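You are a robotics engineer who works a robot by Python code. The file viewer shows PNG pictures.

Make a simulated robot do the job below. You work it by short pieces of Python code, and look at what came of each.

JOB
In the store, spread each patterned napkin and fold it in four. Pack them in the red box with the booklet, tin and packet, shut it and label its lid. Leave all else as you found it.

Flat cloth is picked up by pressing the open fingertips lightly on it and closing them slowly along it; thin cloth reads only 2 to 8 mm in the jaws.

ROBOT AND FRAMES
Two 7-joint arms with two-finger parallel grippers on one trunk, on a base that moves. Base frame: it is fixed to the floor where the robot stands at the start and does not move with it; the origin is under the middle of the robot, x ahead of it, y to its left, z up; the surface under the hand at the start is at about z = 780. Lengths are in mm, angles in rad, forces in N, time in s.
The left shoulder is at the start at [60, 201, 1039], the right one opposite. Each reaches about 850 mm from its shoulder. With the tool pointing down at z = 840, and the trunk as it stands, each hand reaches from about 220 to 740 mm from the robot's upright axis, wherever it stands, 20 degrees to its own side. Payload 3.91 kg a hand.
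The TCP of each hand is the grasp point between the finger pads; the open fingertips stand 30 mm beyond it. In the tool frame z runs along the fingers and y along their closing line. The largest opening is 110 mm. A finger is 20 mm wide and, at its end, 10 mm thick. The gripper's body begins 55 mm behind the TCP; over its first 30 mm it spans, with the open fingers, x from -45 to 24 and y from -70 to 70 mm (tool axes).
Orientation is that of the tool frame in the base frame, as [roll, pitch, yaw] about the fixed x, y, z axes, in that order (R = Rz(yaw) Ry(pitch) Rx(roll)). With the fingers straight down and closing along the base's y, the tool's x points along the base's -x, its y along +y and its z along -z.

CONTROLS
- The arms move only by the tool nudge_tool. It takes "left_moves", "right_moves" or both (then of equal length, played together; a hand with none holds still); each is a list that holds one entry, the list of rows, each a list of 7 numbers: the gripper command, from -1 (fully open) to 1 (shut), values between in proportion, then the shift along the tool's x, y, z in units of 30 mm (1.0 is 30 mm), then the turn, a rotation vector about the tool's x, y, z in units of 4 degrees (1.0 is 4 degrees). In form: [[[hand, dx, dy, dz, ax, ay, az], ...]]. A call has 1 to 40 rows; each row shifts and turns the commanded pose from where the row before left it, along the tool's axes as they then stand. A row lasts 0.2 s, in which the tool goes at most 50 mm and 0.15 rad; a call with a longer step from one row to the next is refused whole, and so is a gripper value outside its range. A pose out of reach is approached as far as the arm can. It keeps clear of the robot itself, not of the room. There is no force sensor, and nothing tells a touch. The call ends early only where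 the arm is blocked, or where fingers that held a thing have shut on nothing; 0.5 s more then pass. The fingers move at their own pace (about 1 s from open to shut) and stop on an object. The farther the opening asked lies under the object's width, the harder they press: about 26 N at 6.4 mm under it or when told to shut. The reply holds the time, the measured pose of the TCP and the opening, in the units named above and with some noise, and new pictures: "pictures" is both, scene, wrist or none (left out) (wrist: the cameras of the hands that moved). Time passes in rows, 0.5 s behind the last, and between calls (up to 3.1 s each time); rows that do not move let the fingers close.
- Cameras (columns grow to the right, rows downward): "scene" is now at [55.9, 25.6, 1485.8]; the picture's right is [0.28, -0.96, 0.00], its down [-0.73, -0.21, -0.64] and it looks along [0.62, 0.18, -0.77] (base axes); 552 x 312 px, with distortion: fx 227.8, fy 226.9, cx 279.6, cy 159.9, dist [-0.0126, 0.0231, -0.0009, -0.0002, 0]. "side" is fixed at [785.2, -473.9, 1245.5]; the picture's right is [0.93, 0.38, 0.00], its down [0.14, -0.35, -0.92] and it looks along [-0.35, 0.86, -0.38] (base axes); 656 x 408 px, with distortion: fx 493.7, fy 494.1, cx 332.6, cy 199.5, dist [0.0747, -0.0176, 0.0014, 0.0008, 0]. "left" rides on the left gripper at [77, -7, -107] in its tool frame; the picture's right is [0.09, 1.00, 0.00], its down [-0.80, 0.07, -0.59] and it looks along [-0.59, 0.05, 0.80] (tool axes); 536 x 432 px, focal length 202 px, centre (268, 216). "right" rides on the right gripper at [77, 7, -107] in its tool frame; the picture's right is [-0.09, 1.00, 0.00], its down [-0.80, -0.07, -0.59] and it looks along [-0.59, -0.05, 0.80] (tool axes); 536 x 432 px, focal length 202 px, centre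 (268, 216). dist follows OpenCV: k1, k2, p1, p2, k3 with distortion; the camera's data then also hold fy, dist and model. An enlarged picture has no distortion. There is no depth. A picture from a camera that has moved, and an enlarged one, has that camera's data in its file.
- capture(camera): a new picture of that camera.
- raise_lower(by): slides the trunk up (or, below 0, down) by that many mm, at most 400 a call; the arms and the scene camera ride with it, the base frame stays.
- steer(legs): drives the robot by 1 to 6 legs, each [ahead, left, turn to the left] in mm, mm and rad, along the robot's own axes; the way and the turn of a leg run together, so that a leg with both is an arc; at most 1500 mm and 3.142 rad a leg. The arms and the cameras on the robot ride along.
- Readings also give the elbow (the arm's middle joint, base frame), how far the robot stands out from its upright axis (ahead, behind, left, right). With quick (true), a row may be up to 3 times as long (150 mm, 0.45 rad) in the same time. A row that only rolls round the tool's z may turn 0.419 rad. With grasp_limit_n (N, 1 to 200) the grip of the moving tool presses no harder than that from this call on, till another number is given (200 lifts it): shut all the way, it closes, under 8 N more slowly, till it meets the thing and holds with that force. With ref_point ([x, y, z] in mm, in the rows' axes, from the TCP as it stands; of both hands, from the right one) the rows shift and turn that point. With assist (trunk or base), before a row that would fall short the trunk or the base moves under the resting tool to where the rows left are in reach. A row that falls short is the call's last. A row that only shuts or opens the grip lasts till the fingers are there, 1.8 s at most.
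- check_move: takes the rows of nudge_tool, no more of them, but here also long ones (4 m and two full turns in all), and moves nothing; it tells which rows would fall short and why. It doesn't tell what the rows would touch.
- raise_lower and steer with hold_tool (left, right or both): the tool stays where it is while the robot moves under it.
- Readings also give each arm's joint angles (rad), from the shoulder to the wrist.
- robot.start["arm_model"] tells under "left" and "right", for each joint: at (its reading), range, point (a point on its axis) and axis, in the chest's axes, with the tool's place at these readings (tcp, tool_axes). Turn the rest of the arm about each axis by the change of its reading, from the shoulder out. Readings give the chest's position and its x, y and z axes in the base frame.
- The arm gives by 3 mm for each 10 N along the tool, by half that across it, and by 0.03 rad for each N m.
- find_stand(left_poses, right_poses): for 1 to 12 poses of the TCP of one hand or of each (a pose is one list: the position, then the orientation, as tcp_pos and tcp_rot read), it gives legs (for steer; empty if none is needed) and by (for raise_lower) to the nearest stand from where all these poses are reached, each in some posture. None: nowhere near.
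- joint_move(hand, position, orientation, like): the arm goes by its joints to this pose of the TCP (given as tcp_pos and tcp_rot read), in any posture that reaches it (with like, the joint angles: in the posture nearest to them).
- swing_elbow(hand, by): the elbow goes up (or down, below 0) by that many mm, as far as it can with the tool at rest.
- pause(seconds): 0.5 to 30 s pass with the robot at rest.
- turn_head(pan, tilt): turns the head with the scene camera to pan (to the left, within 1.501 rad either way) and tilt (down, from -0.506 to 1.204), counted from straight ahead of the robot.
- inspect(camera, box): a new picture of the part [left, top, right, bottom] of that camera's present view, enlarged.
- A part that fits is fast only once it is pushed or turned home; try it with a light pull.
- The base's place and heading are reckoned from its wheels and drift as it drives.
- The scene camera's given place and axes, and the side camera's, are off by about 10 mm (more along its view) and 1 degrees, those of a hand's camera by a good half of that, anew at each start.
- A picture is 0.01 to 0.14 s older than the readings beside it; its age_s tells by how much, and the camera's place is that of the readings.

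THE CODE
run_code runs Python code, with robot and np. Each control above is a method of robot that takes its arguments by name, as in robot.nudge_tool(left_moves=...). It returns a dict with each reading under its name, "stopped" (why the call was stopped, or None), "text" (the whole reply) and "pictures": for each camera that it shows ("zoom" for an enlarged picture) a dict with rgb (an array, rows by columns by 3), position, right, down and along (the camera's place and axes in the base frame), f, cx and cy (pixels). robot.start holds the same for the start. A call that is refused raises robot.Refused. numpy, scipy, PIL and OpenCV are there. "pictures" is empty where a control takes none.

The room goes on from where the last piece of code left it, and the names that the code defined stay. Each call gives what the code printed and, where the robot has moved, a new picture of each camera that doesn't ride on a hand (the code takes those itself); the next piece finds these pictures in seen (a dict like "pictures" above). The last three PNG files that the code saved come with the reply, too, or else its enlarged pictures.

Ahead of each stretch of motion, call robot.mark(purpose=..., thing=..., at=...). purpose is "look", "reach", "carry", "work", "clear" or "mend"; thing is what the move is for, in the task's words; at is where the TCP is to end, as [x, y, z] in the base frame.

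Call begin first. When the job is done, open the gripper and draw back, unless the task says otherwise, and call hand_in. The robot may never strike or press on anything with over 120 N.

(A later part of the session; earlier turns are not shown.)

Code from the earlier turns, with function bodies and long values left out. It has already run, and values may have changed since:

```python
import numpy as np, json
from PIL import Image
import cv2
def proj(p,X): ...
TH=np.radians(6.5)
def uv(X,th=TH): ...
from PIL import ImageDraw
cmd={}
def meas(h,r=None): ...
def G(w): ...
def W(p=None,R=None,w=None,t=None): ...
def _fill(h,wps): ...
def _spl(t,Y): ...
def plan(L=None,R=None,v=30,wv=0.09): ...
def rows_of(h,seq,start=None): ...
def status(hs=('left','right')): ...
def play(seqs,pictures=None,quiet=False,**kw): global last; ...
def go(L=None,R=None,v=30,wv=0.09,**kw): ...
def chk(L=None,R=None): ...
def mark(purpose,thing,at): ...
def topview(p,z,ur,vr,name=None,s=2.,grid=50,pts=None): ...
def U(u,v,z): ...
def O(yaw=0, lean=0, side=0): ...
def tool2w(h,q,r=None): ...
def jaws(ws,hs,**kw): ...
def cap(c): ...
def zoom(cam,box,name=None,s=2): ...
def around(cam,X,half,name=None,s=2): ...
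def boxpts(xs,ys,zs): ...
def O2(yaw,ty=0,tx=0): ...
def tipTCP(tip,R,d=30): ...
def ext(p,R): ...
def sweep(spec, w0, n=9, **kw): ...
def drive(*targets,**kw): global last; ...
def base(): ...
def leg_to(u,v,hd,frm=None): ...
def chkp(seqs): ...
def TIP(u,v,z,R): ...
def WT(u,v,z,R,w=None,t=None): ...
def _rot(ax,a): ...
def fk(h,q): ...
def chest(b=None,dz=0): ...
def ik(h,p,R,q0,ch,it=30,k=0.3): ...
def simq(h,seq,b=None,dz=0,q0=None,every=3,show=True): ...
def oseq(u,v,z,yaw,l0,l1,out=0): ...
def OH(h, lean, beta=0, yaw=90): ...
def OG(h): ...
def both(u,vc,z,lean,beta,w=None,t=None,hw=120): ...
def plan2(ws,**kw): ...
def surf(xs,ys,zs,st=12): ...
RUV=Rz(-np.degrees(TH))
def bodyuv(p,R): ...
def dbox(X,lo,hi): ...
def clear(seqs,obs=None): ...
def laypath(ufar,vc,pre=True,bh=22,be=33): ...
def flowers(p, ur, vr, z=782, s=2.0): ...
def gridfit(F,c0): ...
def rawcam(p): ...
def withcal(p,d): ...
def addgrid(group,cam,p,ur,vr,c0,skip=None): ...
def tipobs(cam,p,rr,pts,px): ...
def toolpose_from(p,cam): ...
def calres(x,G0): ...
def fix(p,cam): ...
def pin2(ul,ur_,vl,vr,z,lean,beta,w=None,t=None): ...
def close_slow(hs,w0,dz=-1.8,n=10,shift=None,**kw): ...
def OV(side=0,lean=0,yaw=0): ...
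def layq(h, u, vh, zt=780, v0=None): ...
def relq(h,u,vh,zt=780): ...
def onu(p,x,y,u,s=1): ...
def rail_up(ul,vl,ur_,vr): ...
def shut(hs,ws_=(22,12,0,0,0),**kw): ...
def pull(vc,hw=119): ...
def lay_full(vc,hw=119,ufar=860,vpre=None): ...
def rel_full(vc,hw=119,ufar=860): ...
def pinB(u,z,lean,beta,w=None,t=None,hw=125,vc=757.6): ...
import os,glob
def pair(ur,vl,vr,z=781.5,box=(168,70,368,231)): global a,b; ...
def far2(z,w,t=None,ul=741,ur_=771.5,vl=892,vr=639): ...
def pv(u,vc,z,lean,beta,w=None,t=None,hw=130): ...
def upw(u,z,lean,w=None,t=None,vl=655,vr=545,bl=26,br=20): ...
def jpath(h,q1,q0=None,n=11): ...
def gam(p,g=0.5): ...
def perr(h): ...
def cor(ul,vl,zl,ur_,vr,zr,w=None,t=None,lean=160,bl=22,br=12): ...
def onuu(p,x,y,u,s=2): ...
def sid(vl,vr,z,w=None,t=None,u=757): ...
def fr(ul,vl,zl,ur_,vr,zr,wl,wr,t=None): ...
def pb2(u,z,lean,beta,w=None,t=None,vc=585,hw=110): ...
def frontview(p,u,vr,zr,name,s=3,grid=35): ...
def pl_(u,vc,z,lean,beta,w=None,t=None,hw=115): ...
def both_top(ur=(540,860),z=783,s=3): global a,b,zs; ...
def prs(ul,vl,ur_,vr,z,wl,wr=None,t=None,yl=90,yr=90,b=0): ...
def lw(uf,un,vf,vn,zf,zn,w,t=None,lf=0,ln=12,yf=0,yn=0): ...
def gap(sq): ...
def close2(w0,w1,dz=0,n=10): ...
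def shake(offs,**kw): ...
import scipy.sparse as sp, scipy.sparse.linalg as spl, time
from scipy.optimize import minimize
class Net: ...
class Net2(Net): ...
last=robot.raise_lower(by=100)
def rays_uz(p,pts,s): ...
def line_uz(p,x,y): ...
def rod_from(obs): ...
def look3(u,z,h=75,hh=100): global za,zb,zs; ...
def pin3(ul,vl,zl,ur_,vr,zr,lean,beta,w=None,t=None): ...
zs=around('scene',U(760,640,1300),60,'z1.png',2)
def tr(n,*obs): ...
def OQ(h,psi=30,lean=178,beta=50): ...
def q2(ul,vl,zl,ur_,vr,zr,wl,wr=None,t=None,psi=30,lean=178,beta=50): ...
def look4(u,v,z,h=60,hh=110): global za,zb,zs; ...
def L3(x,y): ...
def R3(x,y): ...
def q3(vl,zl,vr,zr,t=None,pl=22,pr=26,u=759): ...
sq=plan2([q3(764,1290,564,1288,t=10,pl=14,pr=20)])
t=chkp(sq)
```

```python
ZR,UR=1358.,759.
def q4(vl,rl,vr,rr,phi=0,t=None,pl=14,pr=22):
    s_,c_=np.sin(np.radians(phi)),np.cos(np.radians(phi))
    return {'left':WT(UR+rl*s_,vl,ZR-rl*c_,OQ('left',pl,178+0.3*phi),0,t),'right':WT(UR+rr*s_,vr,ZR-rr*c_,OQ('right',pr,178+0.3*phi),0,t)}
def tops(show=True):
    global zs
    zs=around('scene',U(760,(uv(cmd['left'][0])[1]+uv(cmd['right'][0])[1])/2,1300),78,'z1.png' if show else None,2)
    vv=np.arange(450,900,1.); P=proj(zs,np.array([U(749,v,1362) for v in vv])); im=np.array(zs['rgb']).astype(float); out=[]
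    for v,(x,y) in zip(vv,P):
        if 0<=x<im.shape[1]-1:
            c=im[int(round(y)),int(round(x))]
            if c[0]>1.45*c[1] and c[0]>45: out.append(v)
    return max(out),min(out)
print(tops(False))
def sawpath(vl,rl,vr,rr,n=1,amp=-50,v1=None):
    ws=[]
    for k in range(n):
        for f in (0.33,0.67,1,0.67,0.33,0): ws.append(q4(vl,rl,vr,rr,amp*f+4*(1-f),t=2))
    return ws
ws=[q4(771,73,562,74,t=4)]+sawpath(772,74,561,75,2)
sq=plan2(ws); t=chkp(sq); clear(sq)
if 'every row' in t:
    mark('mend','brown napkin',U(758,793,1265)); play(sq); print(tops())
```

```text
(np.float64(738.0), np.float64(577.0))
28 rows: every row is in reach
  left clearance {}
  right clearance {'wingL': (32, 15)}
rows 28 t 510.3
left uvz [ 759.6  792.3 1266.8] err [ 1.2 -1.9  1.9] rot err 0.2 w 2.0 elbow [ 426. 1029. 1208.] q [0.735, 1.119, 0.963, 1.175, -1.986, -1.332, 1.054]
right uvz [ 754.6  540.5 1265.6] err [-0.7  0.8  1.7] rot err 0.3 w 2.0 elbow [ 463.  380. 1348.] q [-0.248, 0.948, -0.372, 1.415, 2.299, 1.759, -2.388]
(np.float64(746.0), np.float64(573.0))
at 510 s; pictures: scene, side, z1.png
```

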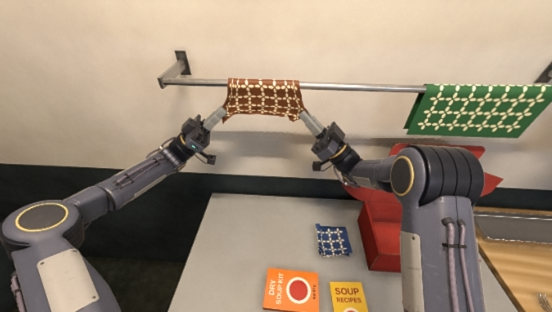

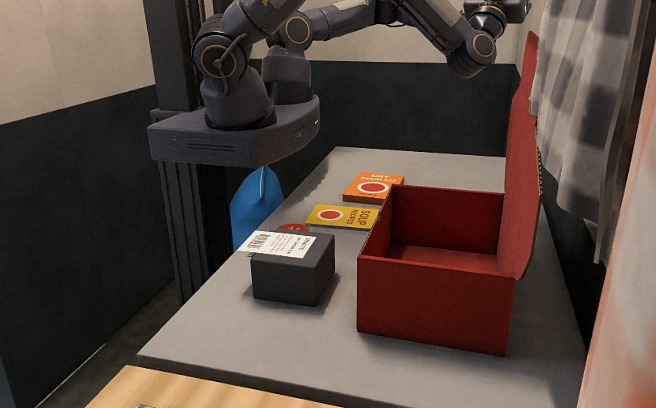

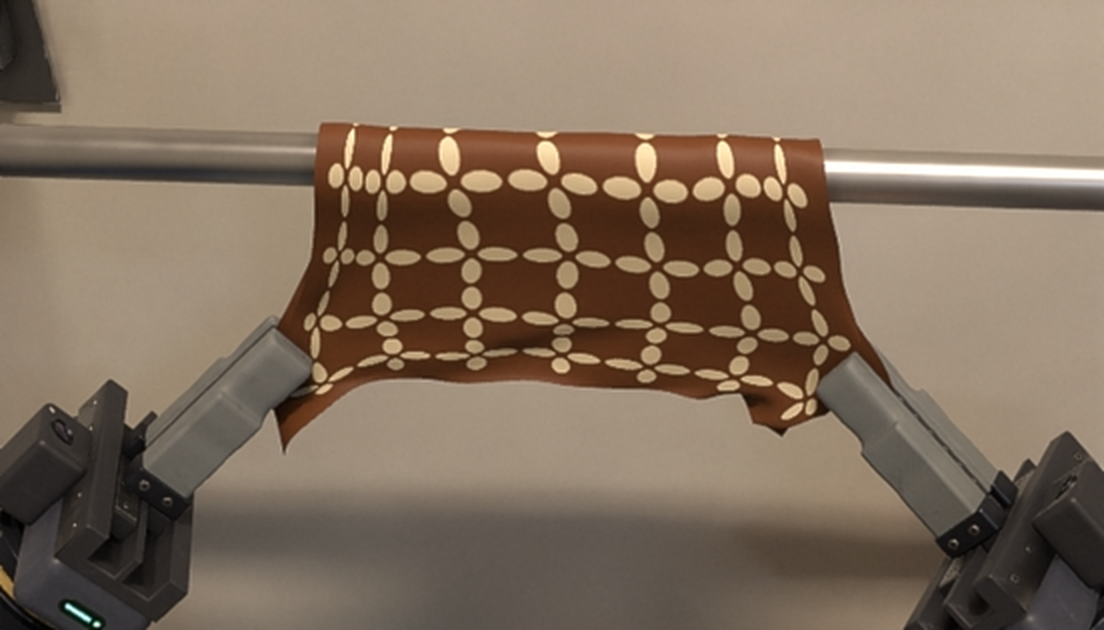

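```python
def planeview(p,P0,P1,vr,tr_,name,s=3.):
    # plane through the (u,z) points P0 (top) and P1 (bottom), along v
    P0=np.array(P0,float); d=np.array(P1,float)-P0; d/=np.linalg.norm(d)
    H=int((tr_[1]-tr_[0])*s); Wd=int((vr[1]-vr[0])*s)
    tt,vv=np.meshgrid(tr_[0]+(np.arange(H)+.5)/s,vr[1]-(np.arange(Wd)+.5)/s,indexing='ij')
    uu=P0[0]+d[0]*tt; zz=P0[1]+d[1]*tt; c,sn=np.cos(TH),np.sin(TH)
    X=np.stack([c*uu-sn*vv,sn*uu+c*vv,zz],-1).reshape(-1,3); Q=proj(p,X)
    im=cv2.remap(np.array(p['rgb']).astype(np.uint8),Q[:,0].reshape(H,Wd).astype(np.float32),Q[:,1].reshape(H,Wd).astype(np.float32),cv2.INTER_CUBIC)
    I=Image.fromarray(im); dr=ImageDraw.Draw(I,'RGBA')
    for t in range(int(np.ceil(tr_[0]/20)*20),int(tr_[1]),20):
        y=(t-tr_[0])*s; dr.line([(0,y),(Wd,y)],fill=(0,255,255,60)); dr.text((2,y-11),'%d'%(P0[1]+d[1]*t),fill=(0,255,255,255))
    for v in range(int(np.ceil(vr[0]/20)*20),int(vr[1]),20):
        x=(vr[1]-v)*s; dr.line([(x,0),(x,H)],fill=(0,255,255,60)); dr.text((x+2,2),str(v),fill=(0,255,255,255))
    I.save(name)
planeview(zs,(747,1360),(760,1285),(520,820),(-30,130),'z1.png',4)
```

```text
at 510 s; pictures: z1.png
```

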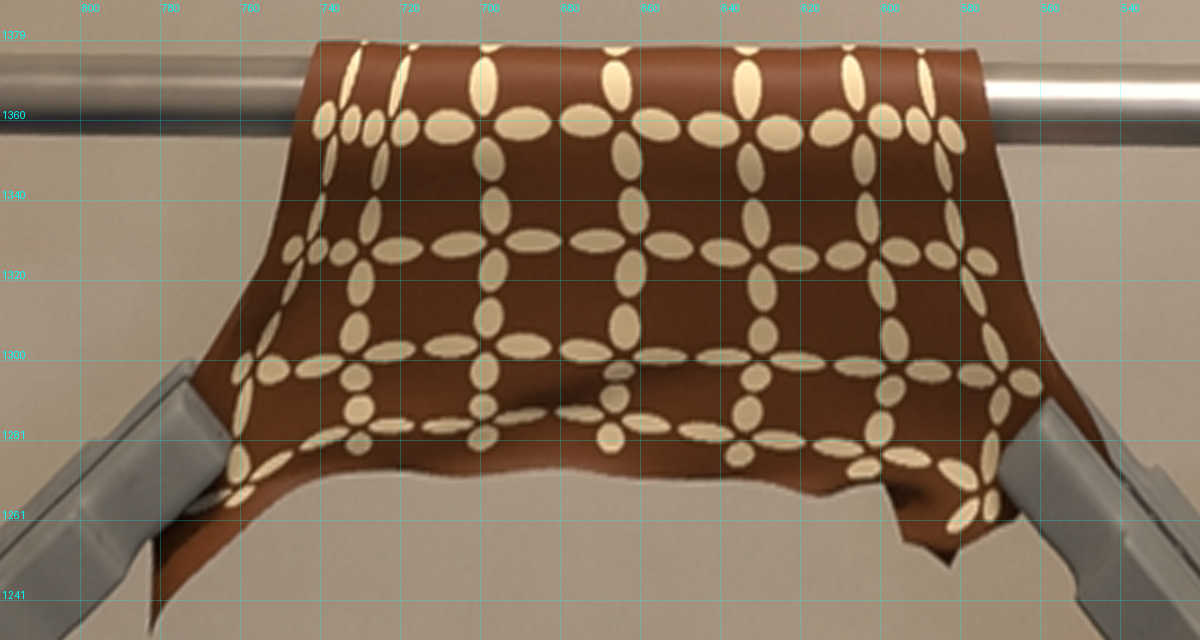

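```python
E0={'left':np.array([2.0,-0.8,1.2]),'right':np.array([0.0,0.1,1.1])}
def force(h):
    e=uv(meas(h)[0])-uv(cmd[h][0])-E0[h]; z=RUV.apply(cmd[h][1].apply([0,0,1])); al=e@z
    return (al*z/0.3+(e-al*z)/0.15).round(0)
st=dict(vl=772,rl=74,vr=561,rr=75)
mark('mend','brown napkin',U(758,805,1250))
for k in range(3):
    st=dict(vl=st['vl']+4,rl=st['rl']+5,vr=st['vr']-2,rr=st['rr']+5)
    sq=plan2([q4(**st,phi=-12,t=3),q4(**st,phi=-28,t=2),q4(**st,phi=-12,t=2),q4(**st,phi=0,t=2)])
    if not play(sq,quiet=True): break
    F={h:force(h) for h in ('left','right')}; print(st,F,last['left_grip_width'],last['right_grip_width'],tops(False))
    if max(np.linalg.norm(f) for f in F.values())>22: break
tops(False); planeview(zs,(747,1360),(759,1280),(520,820),(-30,150),'z1.png',4)
```

```text
{'vl': 776, 'rl': 79, 'vr': 559, 'rr': 80} {'left': array([-12.,  -8.,  10.]), 'right': array([-7.,  5., 12.])} 2.0 2.0 (np.float64(750.0), np.float64(572.0))
{'vl': 780, 'rl': 84, 'vr': 557, 'rr': 85} {'left': array([-14., -12.,  19.]), 'right': array([-16.,   8.,  21.])} 2.0 2.0 (np.float64(753.0), np.float64(571.0))
at 516 s; pictures: scene, side, z1.png
```

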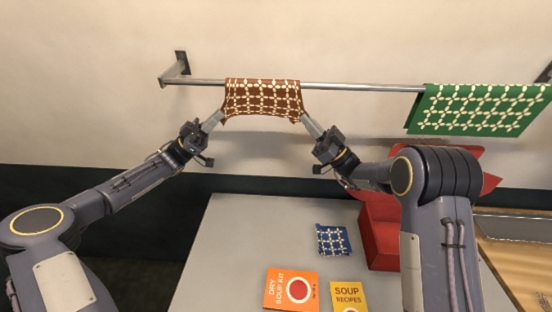

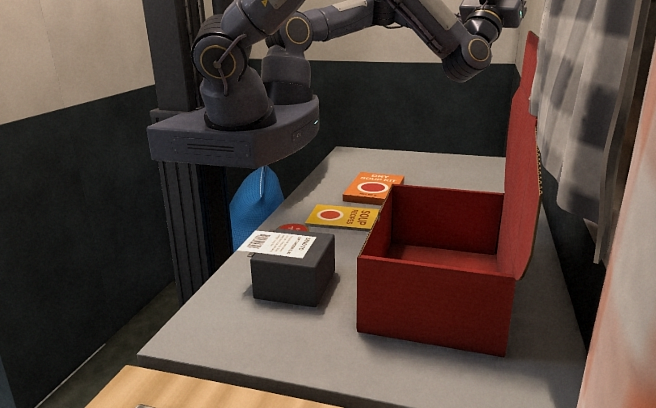

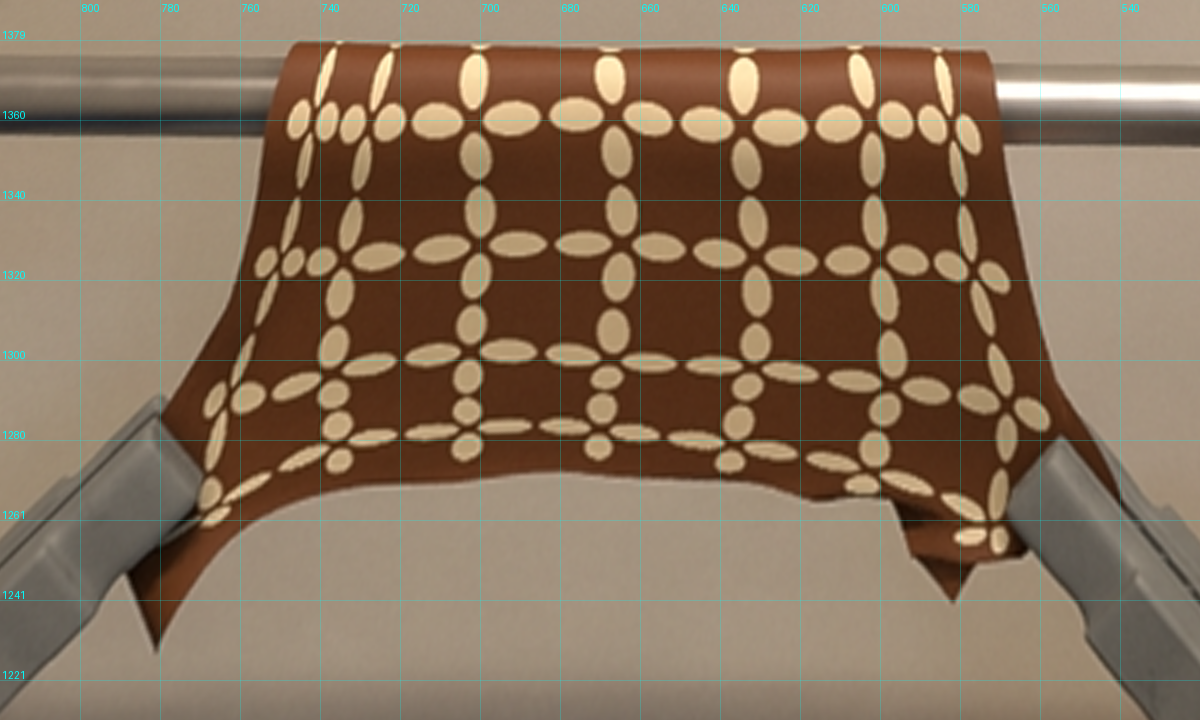

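```python
mark('mend','brown napkin',U(758,818,1258))
for k in range(3):
    st=dict(vl=st['vl']+6,rl=st['rl']-1.5,vr=st['vr']-2,rr=st['rr']-1.5)
    sq=plan2([q4(**st,phi=-15,t=3),q4(**st,phi=-38,t=2),q4(**st,phi=-18,t=2),q4(**st,phi=3,t=2)])
    if not play(sq,quiet=True): break
    F={h:force(h) for h in ('left','right')}; print(st,F,last['left_grip_width'],last['right_grip_width'],tops(False))
    if max(np.linalg.norm(f[1:]) for f in F.values())>30: break
tops(False); planeview(zs,(747,1360),(762,1280),(520,830),(-30,150),'z1.png',4)
```

```text
{'vl': 786, 'rl': 82.5, 'vr': 555, 'rr': 83.5} {'left': array([-20., -16.,  19.]), 'right': array([-18.,  11.,  19.])} 2.0 2.0 (np.float64(756.0), np.float64(571.0))
{'vl': 792, 'rl': 81.0, 'vr': 553, 'rr': 82.0} {'left': array([-20., -17.,  17.]), 'right': array([-18.,  14.,  17.])} 2.0 2.0 (np.float64(760.0), np.float64(572.0))
{'vl': 798, 'rl': 79.5, 'vr': 551, 'rr': 80.5} {'left': array([-18., -19.,  17.]), 'right': array([-17.,  20.,  16.])} 2.0 2.0 (np.float64(762.0), np.float64(573.0))
at 522 s; pictures: scene, side, z1.png
```

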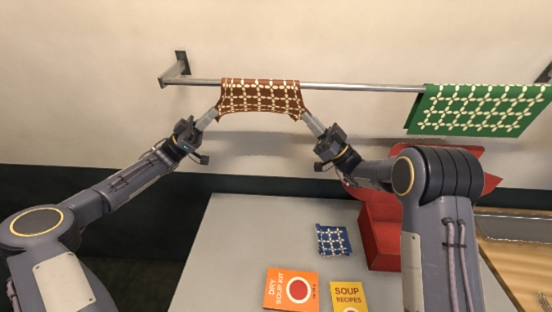

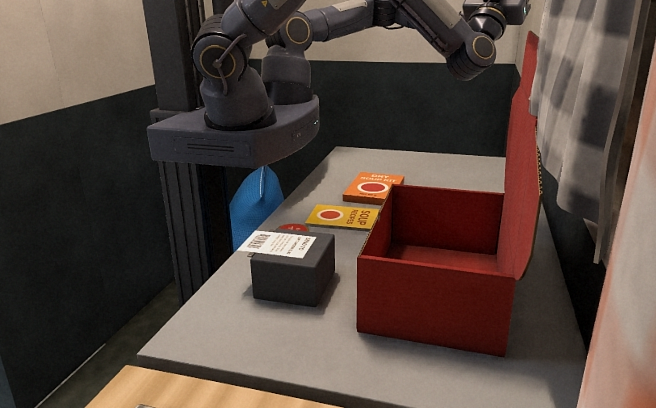

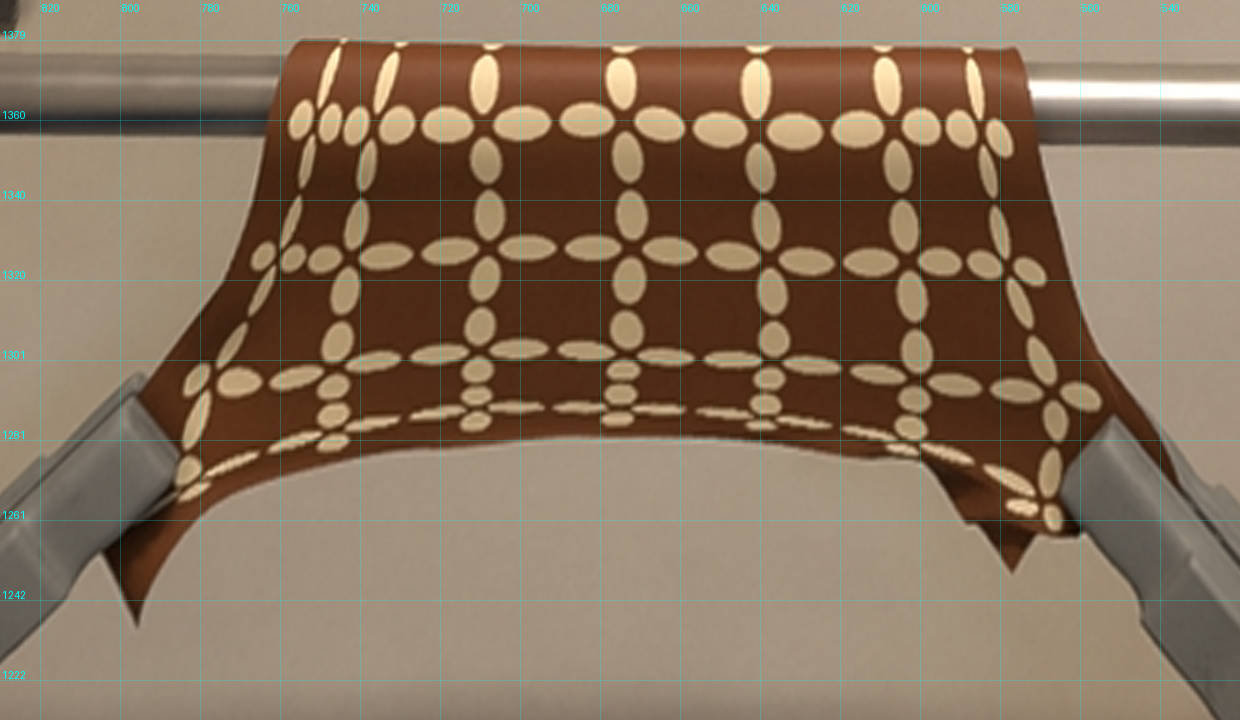

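```python
t0=np.array(Image.open('z1.png')); last=robot.pause(seconds=3)
print({h:force(h) for h in ('left','right')}, tops(False)); planeview(zs,(747,1360),(762,1280),(520,830),(-30,150),'z2.png',4)
t1=np.array(Image.open('z2.png')); os.remove('z2.png'); Image.fromarray(np.stack([t0[...,1],t1[...,1],t1[...,1]],-1)).save('t3.png')
```

```text
{'left': array([-17., -22.,  13.]), 'right': array([-15.,  18.,  14.])} (np.float64(762.0), np.float64(573.0))
at 525 s; pictures: scene, side, t3.png
```

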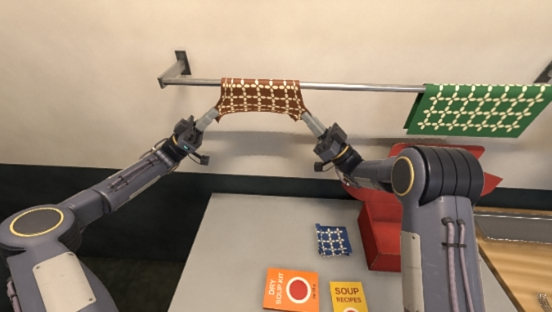

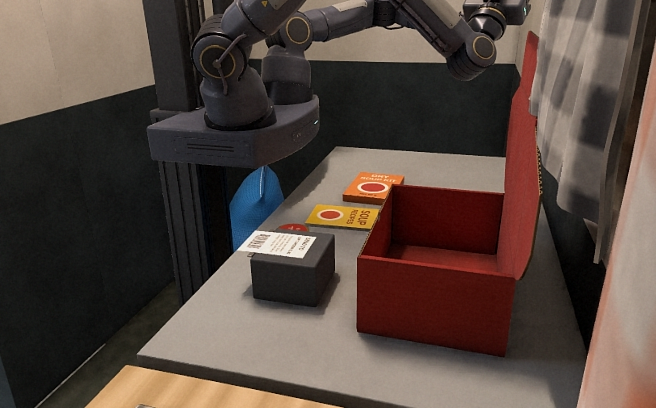

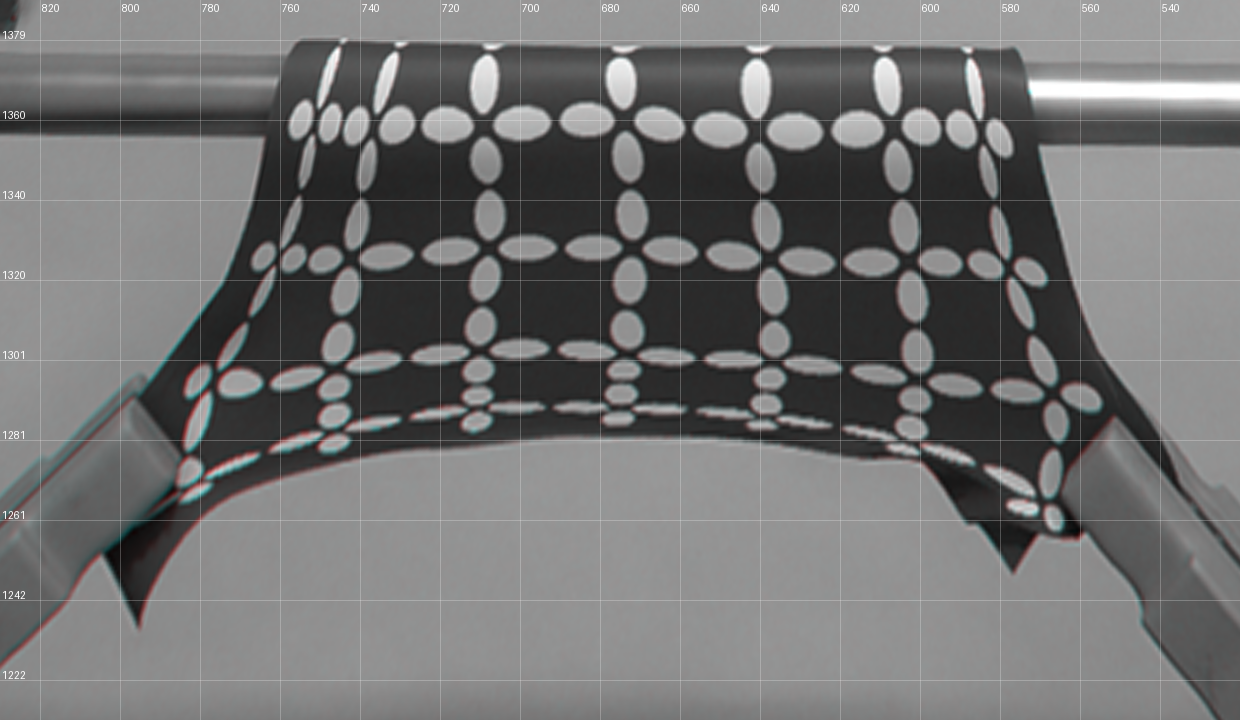

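```python
mark('mend','brown napkin',U(755,800,1268))
st=dict(vl=778,rl=70,vr=559,rr=72)
play(plan2([q4(**st,phi=0,t=10)])); print({h:force(h) for h in ('left','right')},tops(False)); planeview(zs,(747,1360),(759,1285),(520,830),(-30,150),'z1.png',4)
class Stv:
    def __init__(s,su,sv,nu=0.3,y=0.03,kind='one',n=13,floor=0.3,mu=1e-5):
        s.n=n; p=280/(n-1); s.p=p; I=lambda i,j:i*n+j; T_=[]
        for i in range(n-1):
            for j in range(n-1):
                if kind=='one' or (i+j)%2==0: T_+=[(I(i,j),I(i+1,j),I(i+1,j+1)),(I(i,j),I(i+1,j+1),I(i,j+1))]
                else: T_+=[(I(i,j),I(i+1,j),I(i,j+1)),(I(i+1,j),I(i+1,j+1),I(i,j+1))]
        g=np.array([(i-(n-1)/2,j-(n-1)/2) for i in range(n) for j in range(n)],float); ed={}; TE=[]
        for t in T_: TE.append([ed.setdefault(tuple(sorted((t[k],t[(k+1)%3]))),len(ed)) for k in range(3)])
        s.E=np.array(list(ed)); m=len(ed); d=g[s.E[:,0]]-g[s.E[:,1]]; s.L=np.linalg.norm(d,axis=1)
        Cm=np.array([[1,nu,0],[nu,1,0],[0,0,2*(1-nu)]])/(1-nu*nu); K=sp.lil_matrix((m,m))
        for te in TE:
            B=np.linalg.inv(np.array([[2*d[e,0]**2,2*d[e,1]**2,4*d[e,0]*d[e,1]] for e in te])); M=0.5*B.T@Cm@B
            for a_ in range(3):
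                for b_ in range(3): K[te[a_],te[b_]]+=M[a_,b_]
        s.K=K.tocsr(); s.X=g*[su,sv]+np.random.RandomState(0).randn(n*n,2)*0.003; s.y=y; s.floor=floor; s.mu=mu
        s.D=sp.csr_matrix((np.r_[np.ones(m),-np.ones(m)],(np.r_[np.arange(m),np.arange(m)],np.r_[s.E[:,0],s.E[:,1]])),shape=(m,n*n))
        s.l0=np.minimum(np.linalg.norm(s.D@s.X,axis=1),s.L); s.F=0
    @property
    def x(s): return s.X*s.p
    def step(s,pins,it=6):
        idx=list(pins); tgt=np.array([pins[k] for k in pins]).reshape(-1,2)/s.p
        for _ in range(it):
            x0=s.X.copy()
            def f(z):
                x=z.reshape(-1,2); d=s.D@x; e=(d*d).sum(1)-s.l0**2; q=s.K@e; En=0.5*e@q; g=s.D.T@(2*d*q[:,None]); r=x-x0; En+=s.mu*(r*r).sum()*10; g+=20*s.mu*r
                if idx: r=x[idx]-tgt; En+=2*(r*r).sum(); g[idx]+=4*r
                return En,g.ravel()
            s.X=minimize(f,x0.ravel(),jac=True,method='L-BFGS-B',options=dict(maxiter=150)).x.reshape(-1,2); l=np.linalg.norm(s.D@s.X,axis=1)
            s.l0=np.clip(np.clip(s.l0,l/(1+s.y),l/(1-s.y)),s.floor*s.L,s.L)
        if idx: s.F=4*np.linalg.norm(s.X[idx]-tgt,axis=1).max()
    pull=Net.pull; P=Net.P; area=Net.area; img=Net.img
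t_=time.time(); rows=[]
for kw in (dict(nu=0.0),dict(nu=0.3),dict(nu=0.45),dict(nu=0.3,kind='alt')):
    N_=Stv(0.7,0.75,**kw); r=[]
    N_.pull([(4,0),(8,0),(4,12),(8,12)],[(-34,-138),(34,-138),(-34,138),(34,138)],N=14); r.append(N_.img(str(kw)+' waist'))
    N_.pull([(0,9),(12,9)],[N_.P(0,9)-[8,0],N_.P(12,9)+[35,0]],N=10); r.append(N_.img('c6'))
    N_=Stv(0.35,0.92,**kw); N_.pull([(1,1),(11,1),(1,11),(11,11)],[(-115,-113),(115,-113),(-115,113),(115,113)],N=20); r.append(N_.img('corners'))
    rows.append(np.vstack(r))
Image.fromarray(np.hstack(rows)).save('s1.png'); print(time.time()-t_)
```

```text
rows 10 t 527.8
left uvz [ 754.2  799.2 1270. ] err [ 1.4 -1.   1.3] rot err 0.1 w 2.0 elbow [ 417. 1036. 1209.] q [0.773, 1.108, 0.995, 1.211, -1.993, -1.309, 1.068]
right uvz [ 749.9  537.8 1267.8] err [ 0.1 -0.2  1.1] rot err 0.5 w 2.0 elbow [ 458.  381. 1354.] q [-0.264, 0.929, -0.394, 1.45, 2.309, 1.766, -2.372]
{'left': array([-4., -1.,  0.]), 'right': array([ 1., -1.,  0.])} (np.float64(750.0), np.float64(575.0))
7.29562520980835
at 528 s; pictures: scene, side, z1.png, s1.png
```

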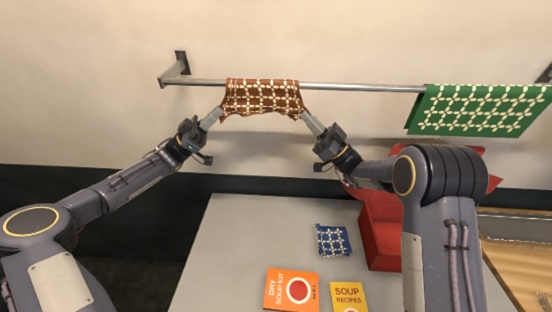

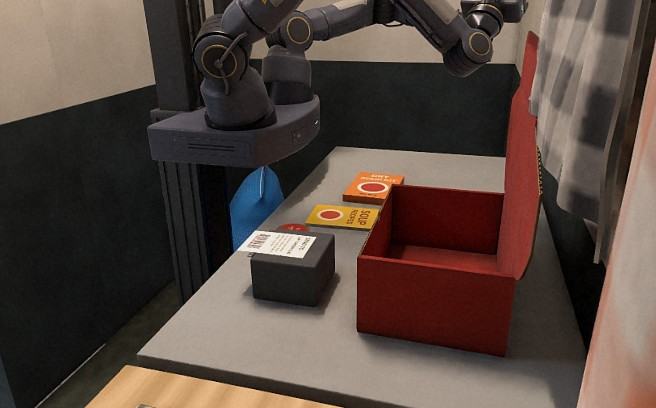

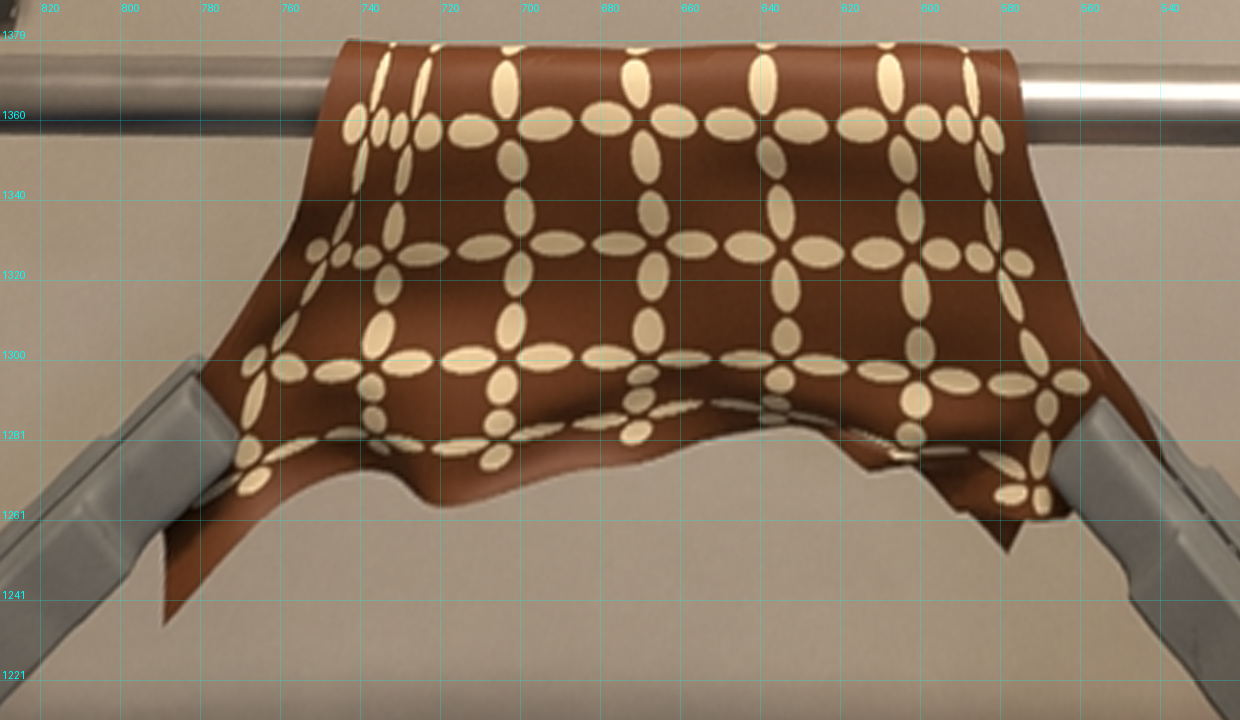

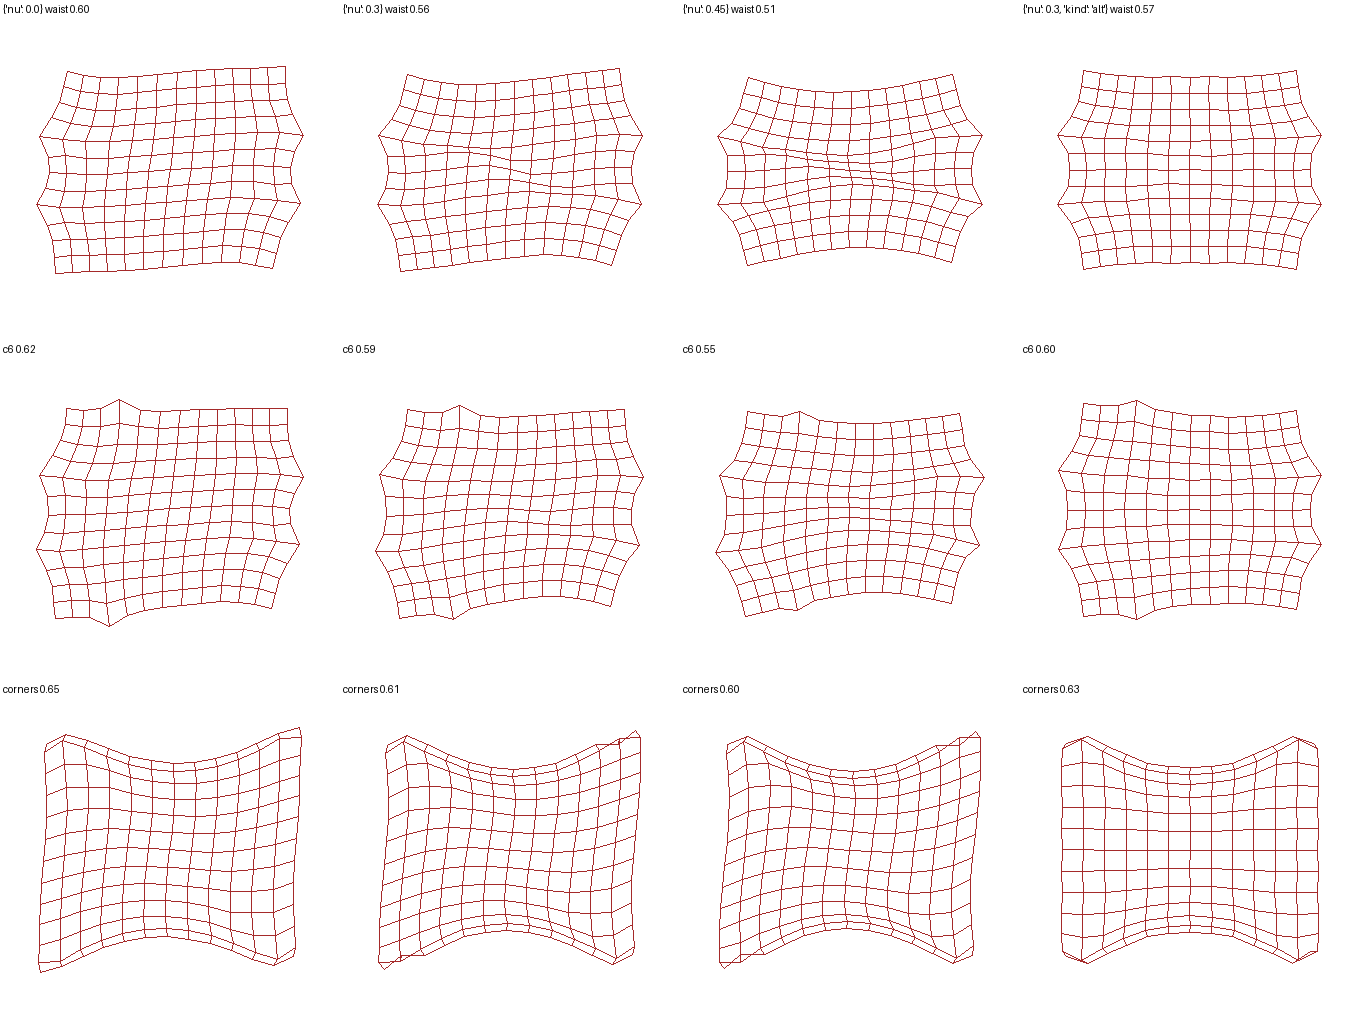

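```python
def q5(vl,zl,vr,zr,w,t=None,psi=5,lean=170,bl=20,br=16,u=759):
    return {'left':WT(u,vl,zl,OQ('left',psi,lean,bl),w,t),'right':WT(u,vr,zr,OQ('right',psi,lean,br),w,t)}
ws=[{'left':WT(759,778,1288,OQ('left',14),40,3),'right':WT(759,559,1286,OQ('right',22),40,3)},q5(802,1290,535,1290,52,psi=12,lean=174,bl=40,br=38,t=3),q5(792,1328,535,1328,56)]
sq=plan2(ws); print(gap(sq)); t=chkp(sq); clear(sq)
if 'every row' in t:
    mark('mend','brown napkin',U(754,802,1300)); play(sq); print(tops(False)); planeview(zs,(747,1360),(749,1285),(520,830),(-30,150),'z1.png',4)
    a=cap('left'); b=cap('right'); Image.fromarray(np.hstack([a['rgb'],b['rgb']]).astype(np.uint8)).resize((1608,648),Image.LANCZOS).save('z3.png')
```

```text
[252. 252. 252. 253. 255. 250. 231. 200. 168. 143. 133.]
11 rows: every row is in reach
  left clearance {}
  right clearance {'wingL': (13, 6)}
rows 11 t 536.0
left uvz [ 754.8  800.7 1301.2] err [ 1.6 -1.1  1. ] rot err 0.3 w 56.6 elbow [ 443. 1021. 1149.] q [0.731, 1.304, 1.189, 1.293, -1.702, -1.346, 1.005]
right uvz [ 753.6  527.3 1300.2] err [0.3 0.1 0.6] rot err 0.4 w 56.6 elbow [ 498.  319. 1278.] q [0.044, 1.103, 0.33, 1.281, 2.248, 1.827, -2.302]
(np.float64(751.0), np.float64(578.0))
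at 536 s; pictures: scene, side, z1.png, z3.png
```

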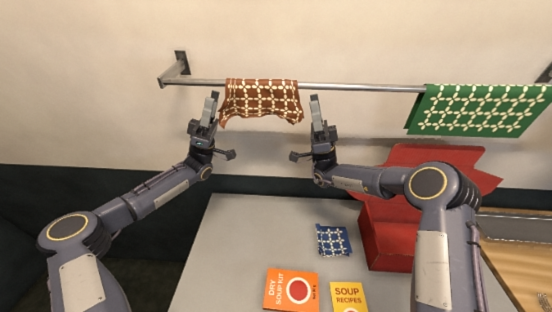

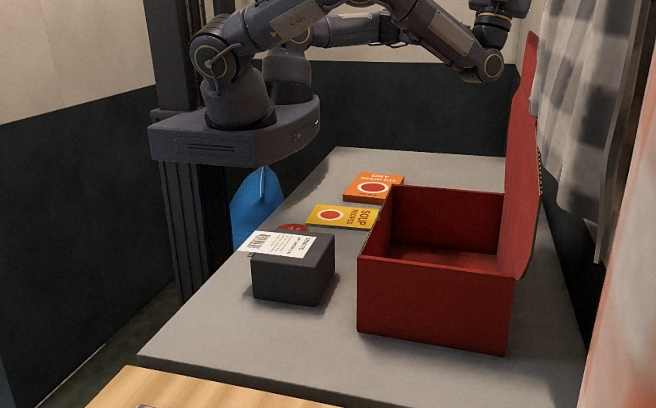

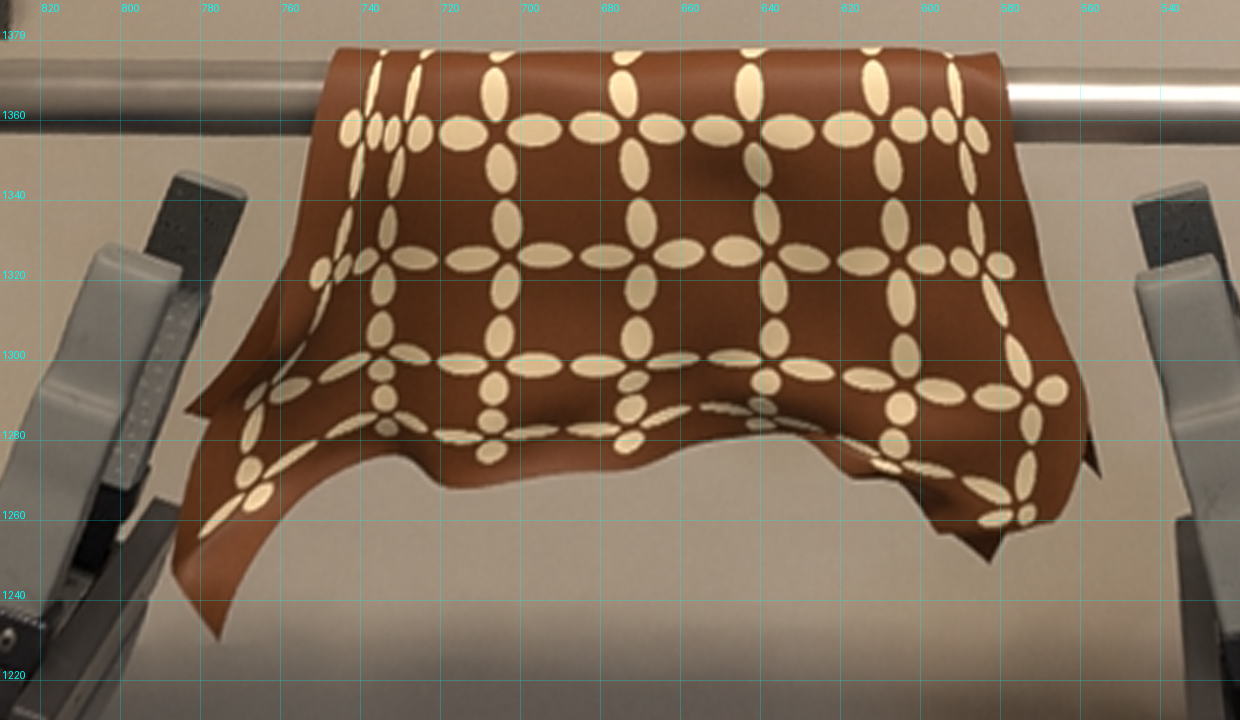

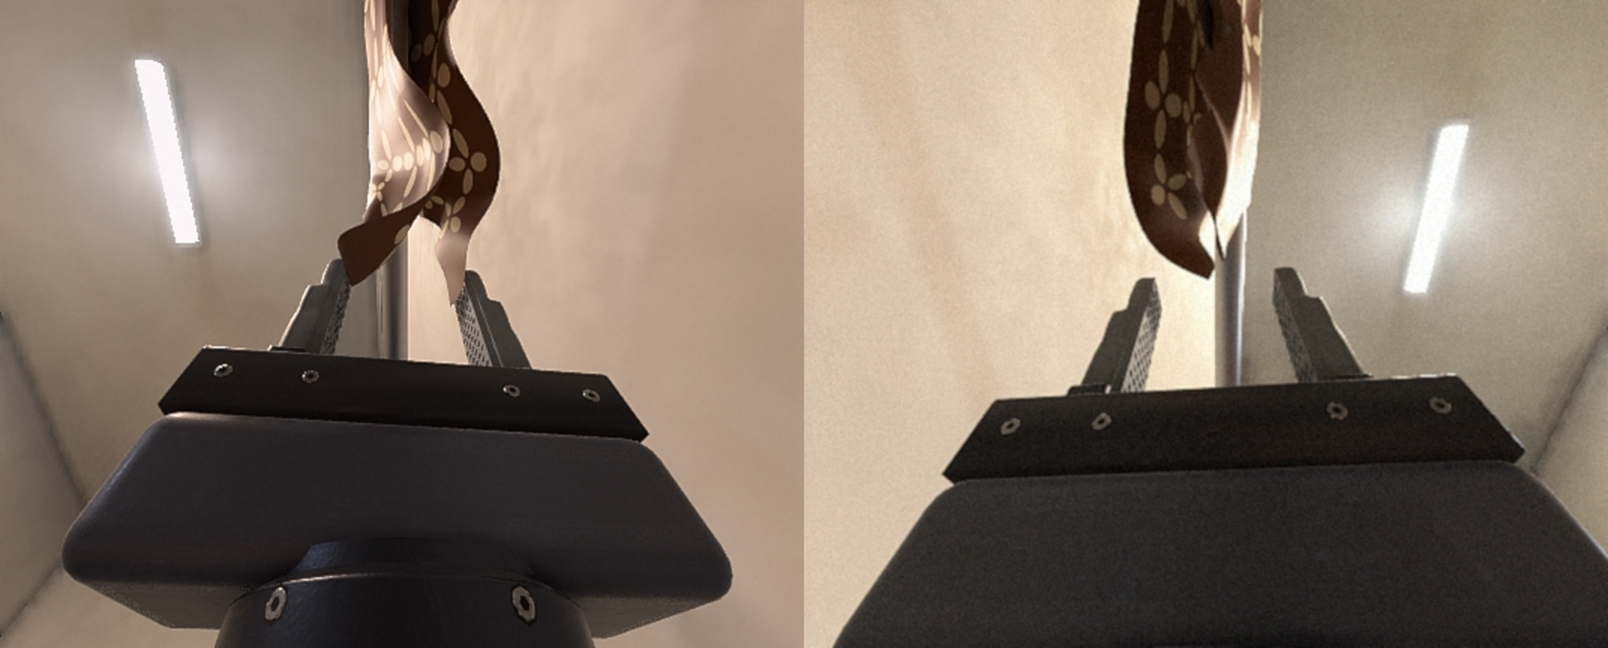

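```python
ws=[q5(759.5,1339,570,1339,56,t=6,u=759,bl=19,br=15),q5(759.5,1339,570,1339,18,t=4,bl=19,br=15)]
sq=plan2(ws); print(gap(sq)); t=chkp(sq); clear(sq)
if 'every row' in t:
    mark('mend','brown napkin',U(754,769,1311)); play(sq,quiet=True)
    play({h:[(cmd[h][0],cmd[h][1],G(0))] for h in ('left','right')})
    print(tops(False)); planeview(zs,(747,1360),(756,1285),(520,830),(-30,150),'z1.png',4)
    za=zoom('left',[158,60,378,237]); zb=zoom('right',[158,60,378,237]); Image.fromarray(np.hstack([za['rgb'],zb['rgb']]).astype(np.uint8)).resize((1608,648),Image.LANCZOS).save('z3.png')
```

```text
[127. 114.  96.  79.  66.  60.  60.  60.  60.  60.]
10 rows: every row is in reach
  left clearance {}
  right clearance {'wingL': (44, 0)}
rows 1 t 544.8
left uvz [ 754.8  767.7 1312.4] err [ 1.5 -1.1  1.3] rot err 0.4 w 3.1 elbow [ 455. 1008. 1147.] q [0.677, 1.318, 1.215, 1.321, -1.672, -1.3, 0.92]
right uvz [ 753.5  562.4 1311.9] err [ 0.2 -0.3  1.4] rot err 0.4 w 2.0 elbow [ 503.  340. 1276.] q [-0.019, 1.129, 0.361, 1.243, 2.274, 1.787, -2.346]
(np.float64(751.0), np.float64(580.0))
at 545 s; pictures: scene, side, z1.png, z3.png
```

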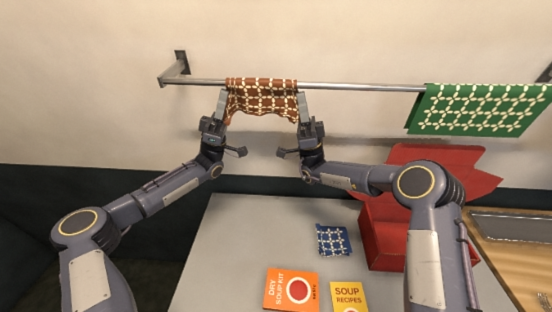

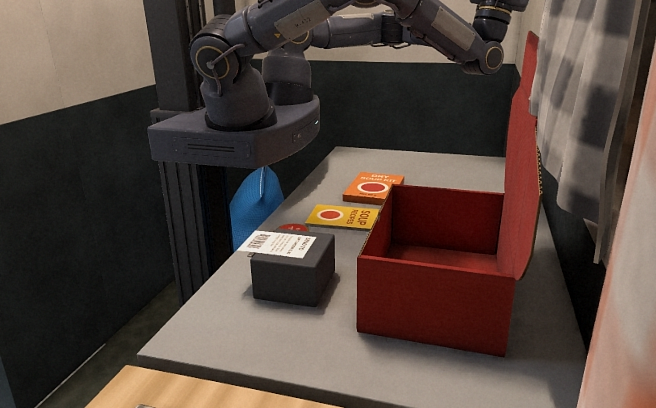

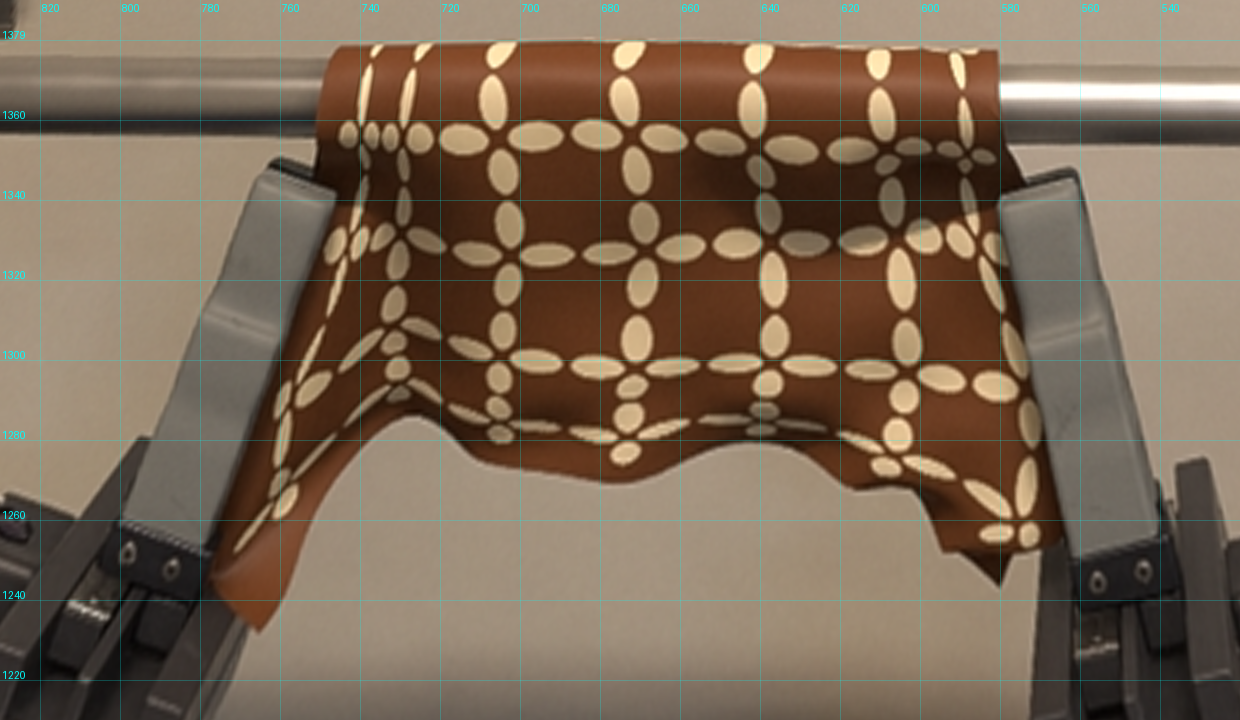

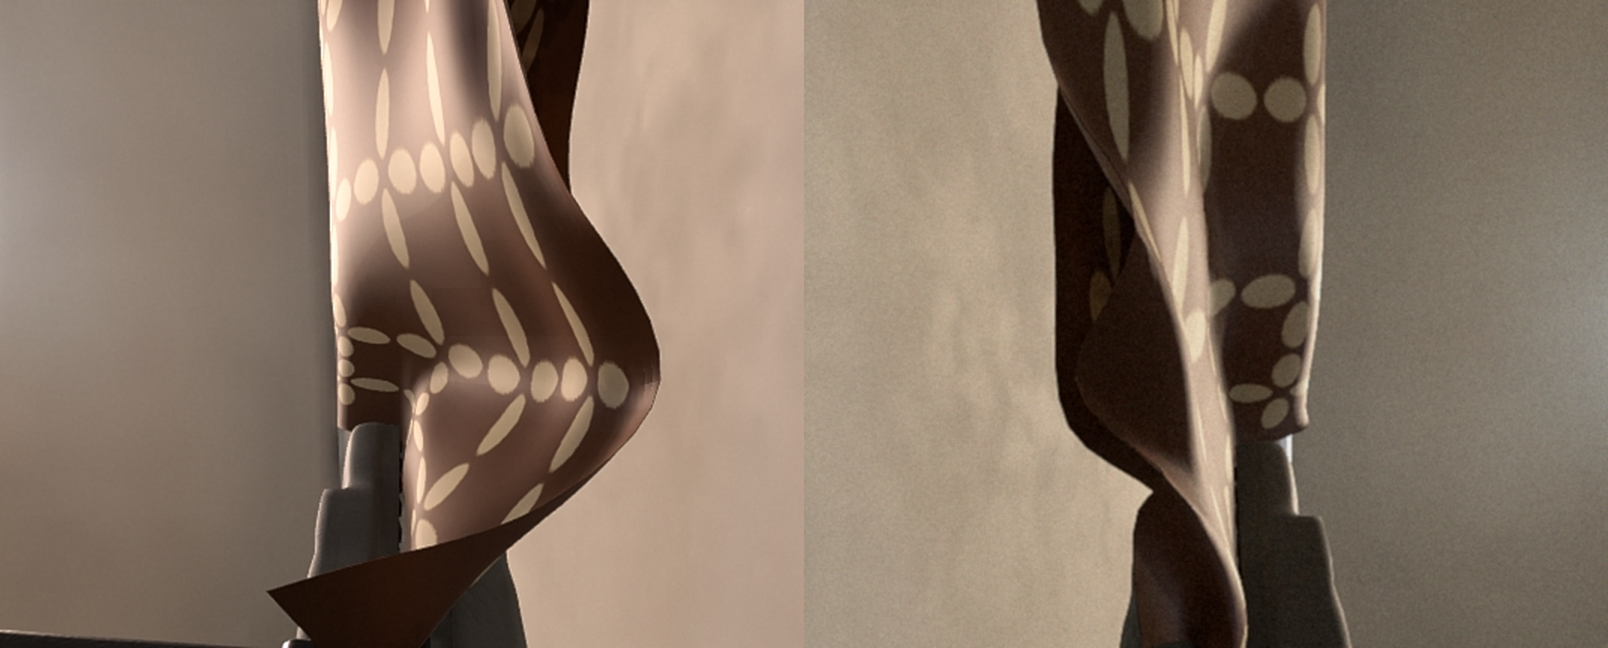

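```python
def view(zb_=1285):
    global za,zb
    print({h:force(h) for h in ('left','right')},last['left_grip_width'],last['right_grip_width'],tops(False)); planeview(zs,(747,1360),(758,zb_),(520,880),(-30,170),'z1.png',3.5)
sq=plan2([q5(796,1334,570,1335,0,t=12,bl=12,br=10)]); t=chkp(sq); clear(sq)
if 'every row' in t:
    mark('mend','brown napkin',U(754,802,1305)); play(sq); view()
```

```text
12 rows: every row is in reach
  left clearance {}
  right clearance {}
rows 12 t 547.5
left uvz [ 754.7  799.5 1307.5] err [ 1.3 -2.3  2.4] rot err 0.4 w 2.0 elbow [ 453. 1011. 1132.] q [0.7, 1.361, 1.244, 1.302, -1.637, -1.368, 0.929]
right uvz [ 753.5  565.4 1308. ] err [0.  0.2 2.1] rot err 0.4 w 2.0 elbow [ 511.  342. 1257.] q [-0.005, 1.194, 0.456, 1.206, 2.257, 1.806, -2.396]
{'left': array([-6., -9.,  4.]), 'right': array([-0.,  0.,  3.])} 2.0 2.0 (np.float64(777.0), np.float64(580.0))
at 548 s; pictures: scene, side, z1.png
```

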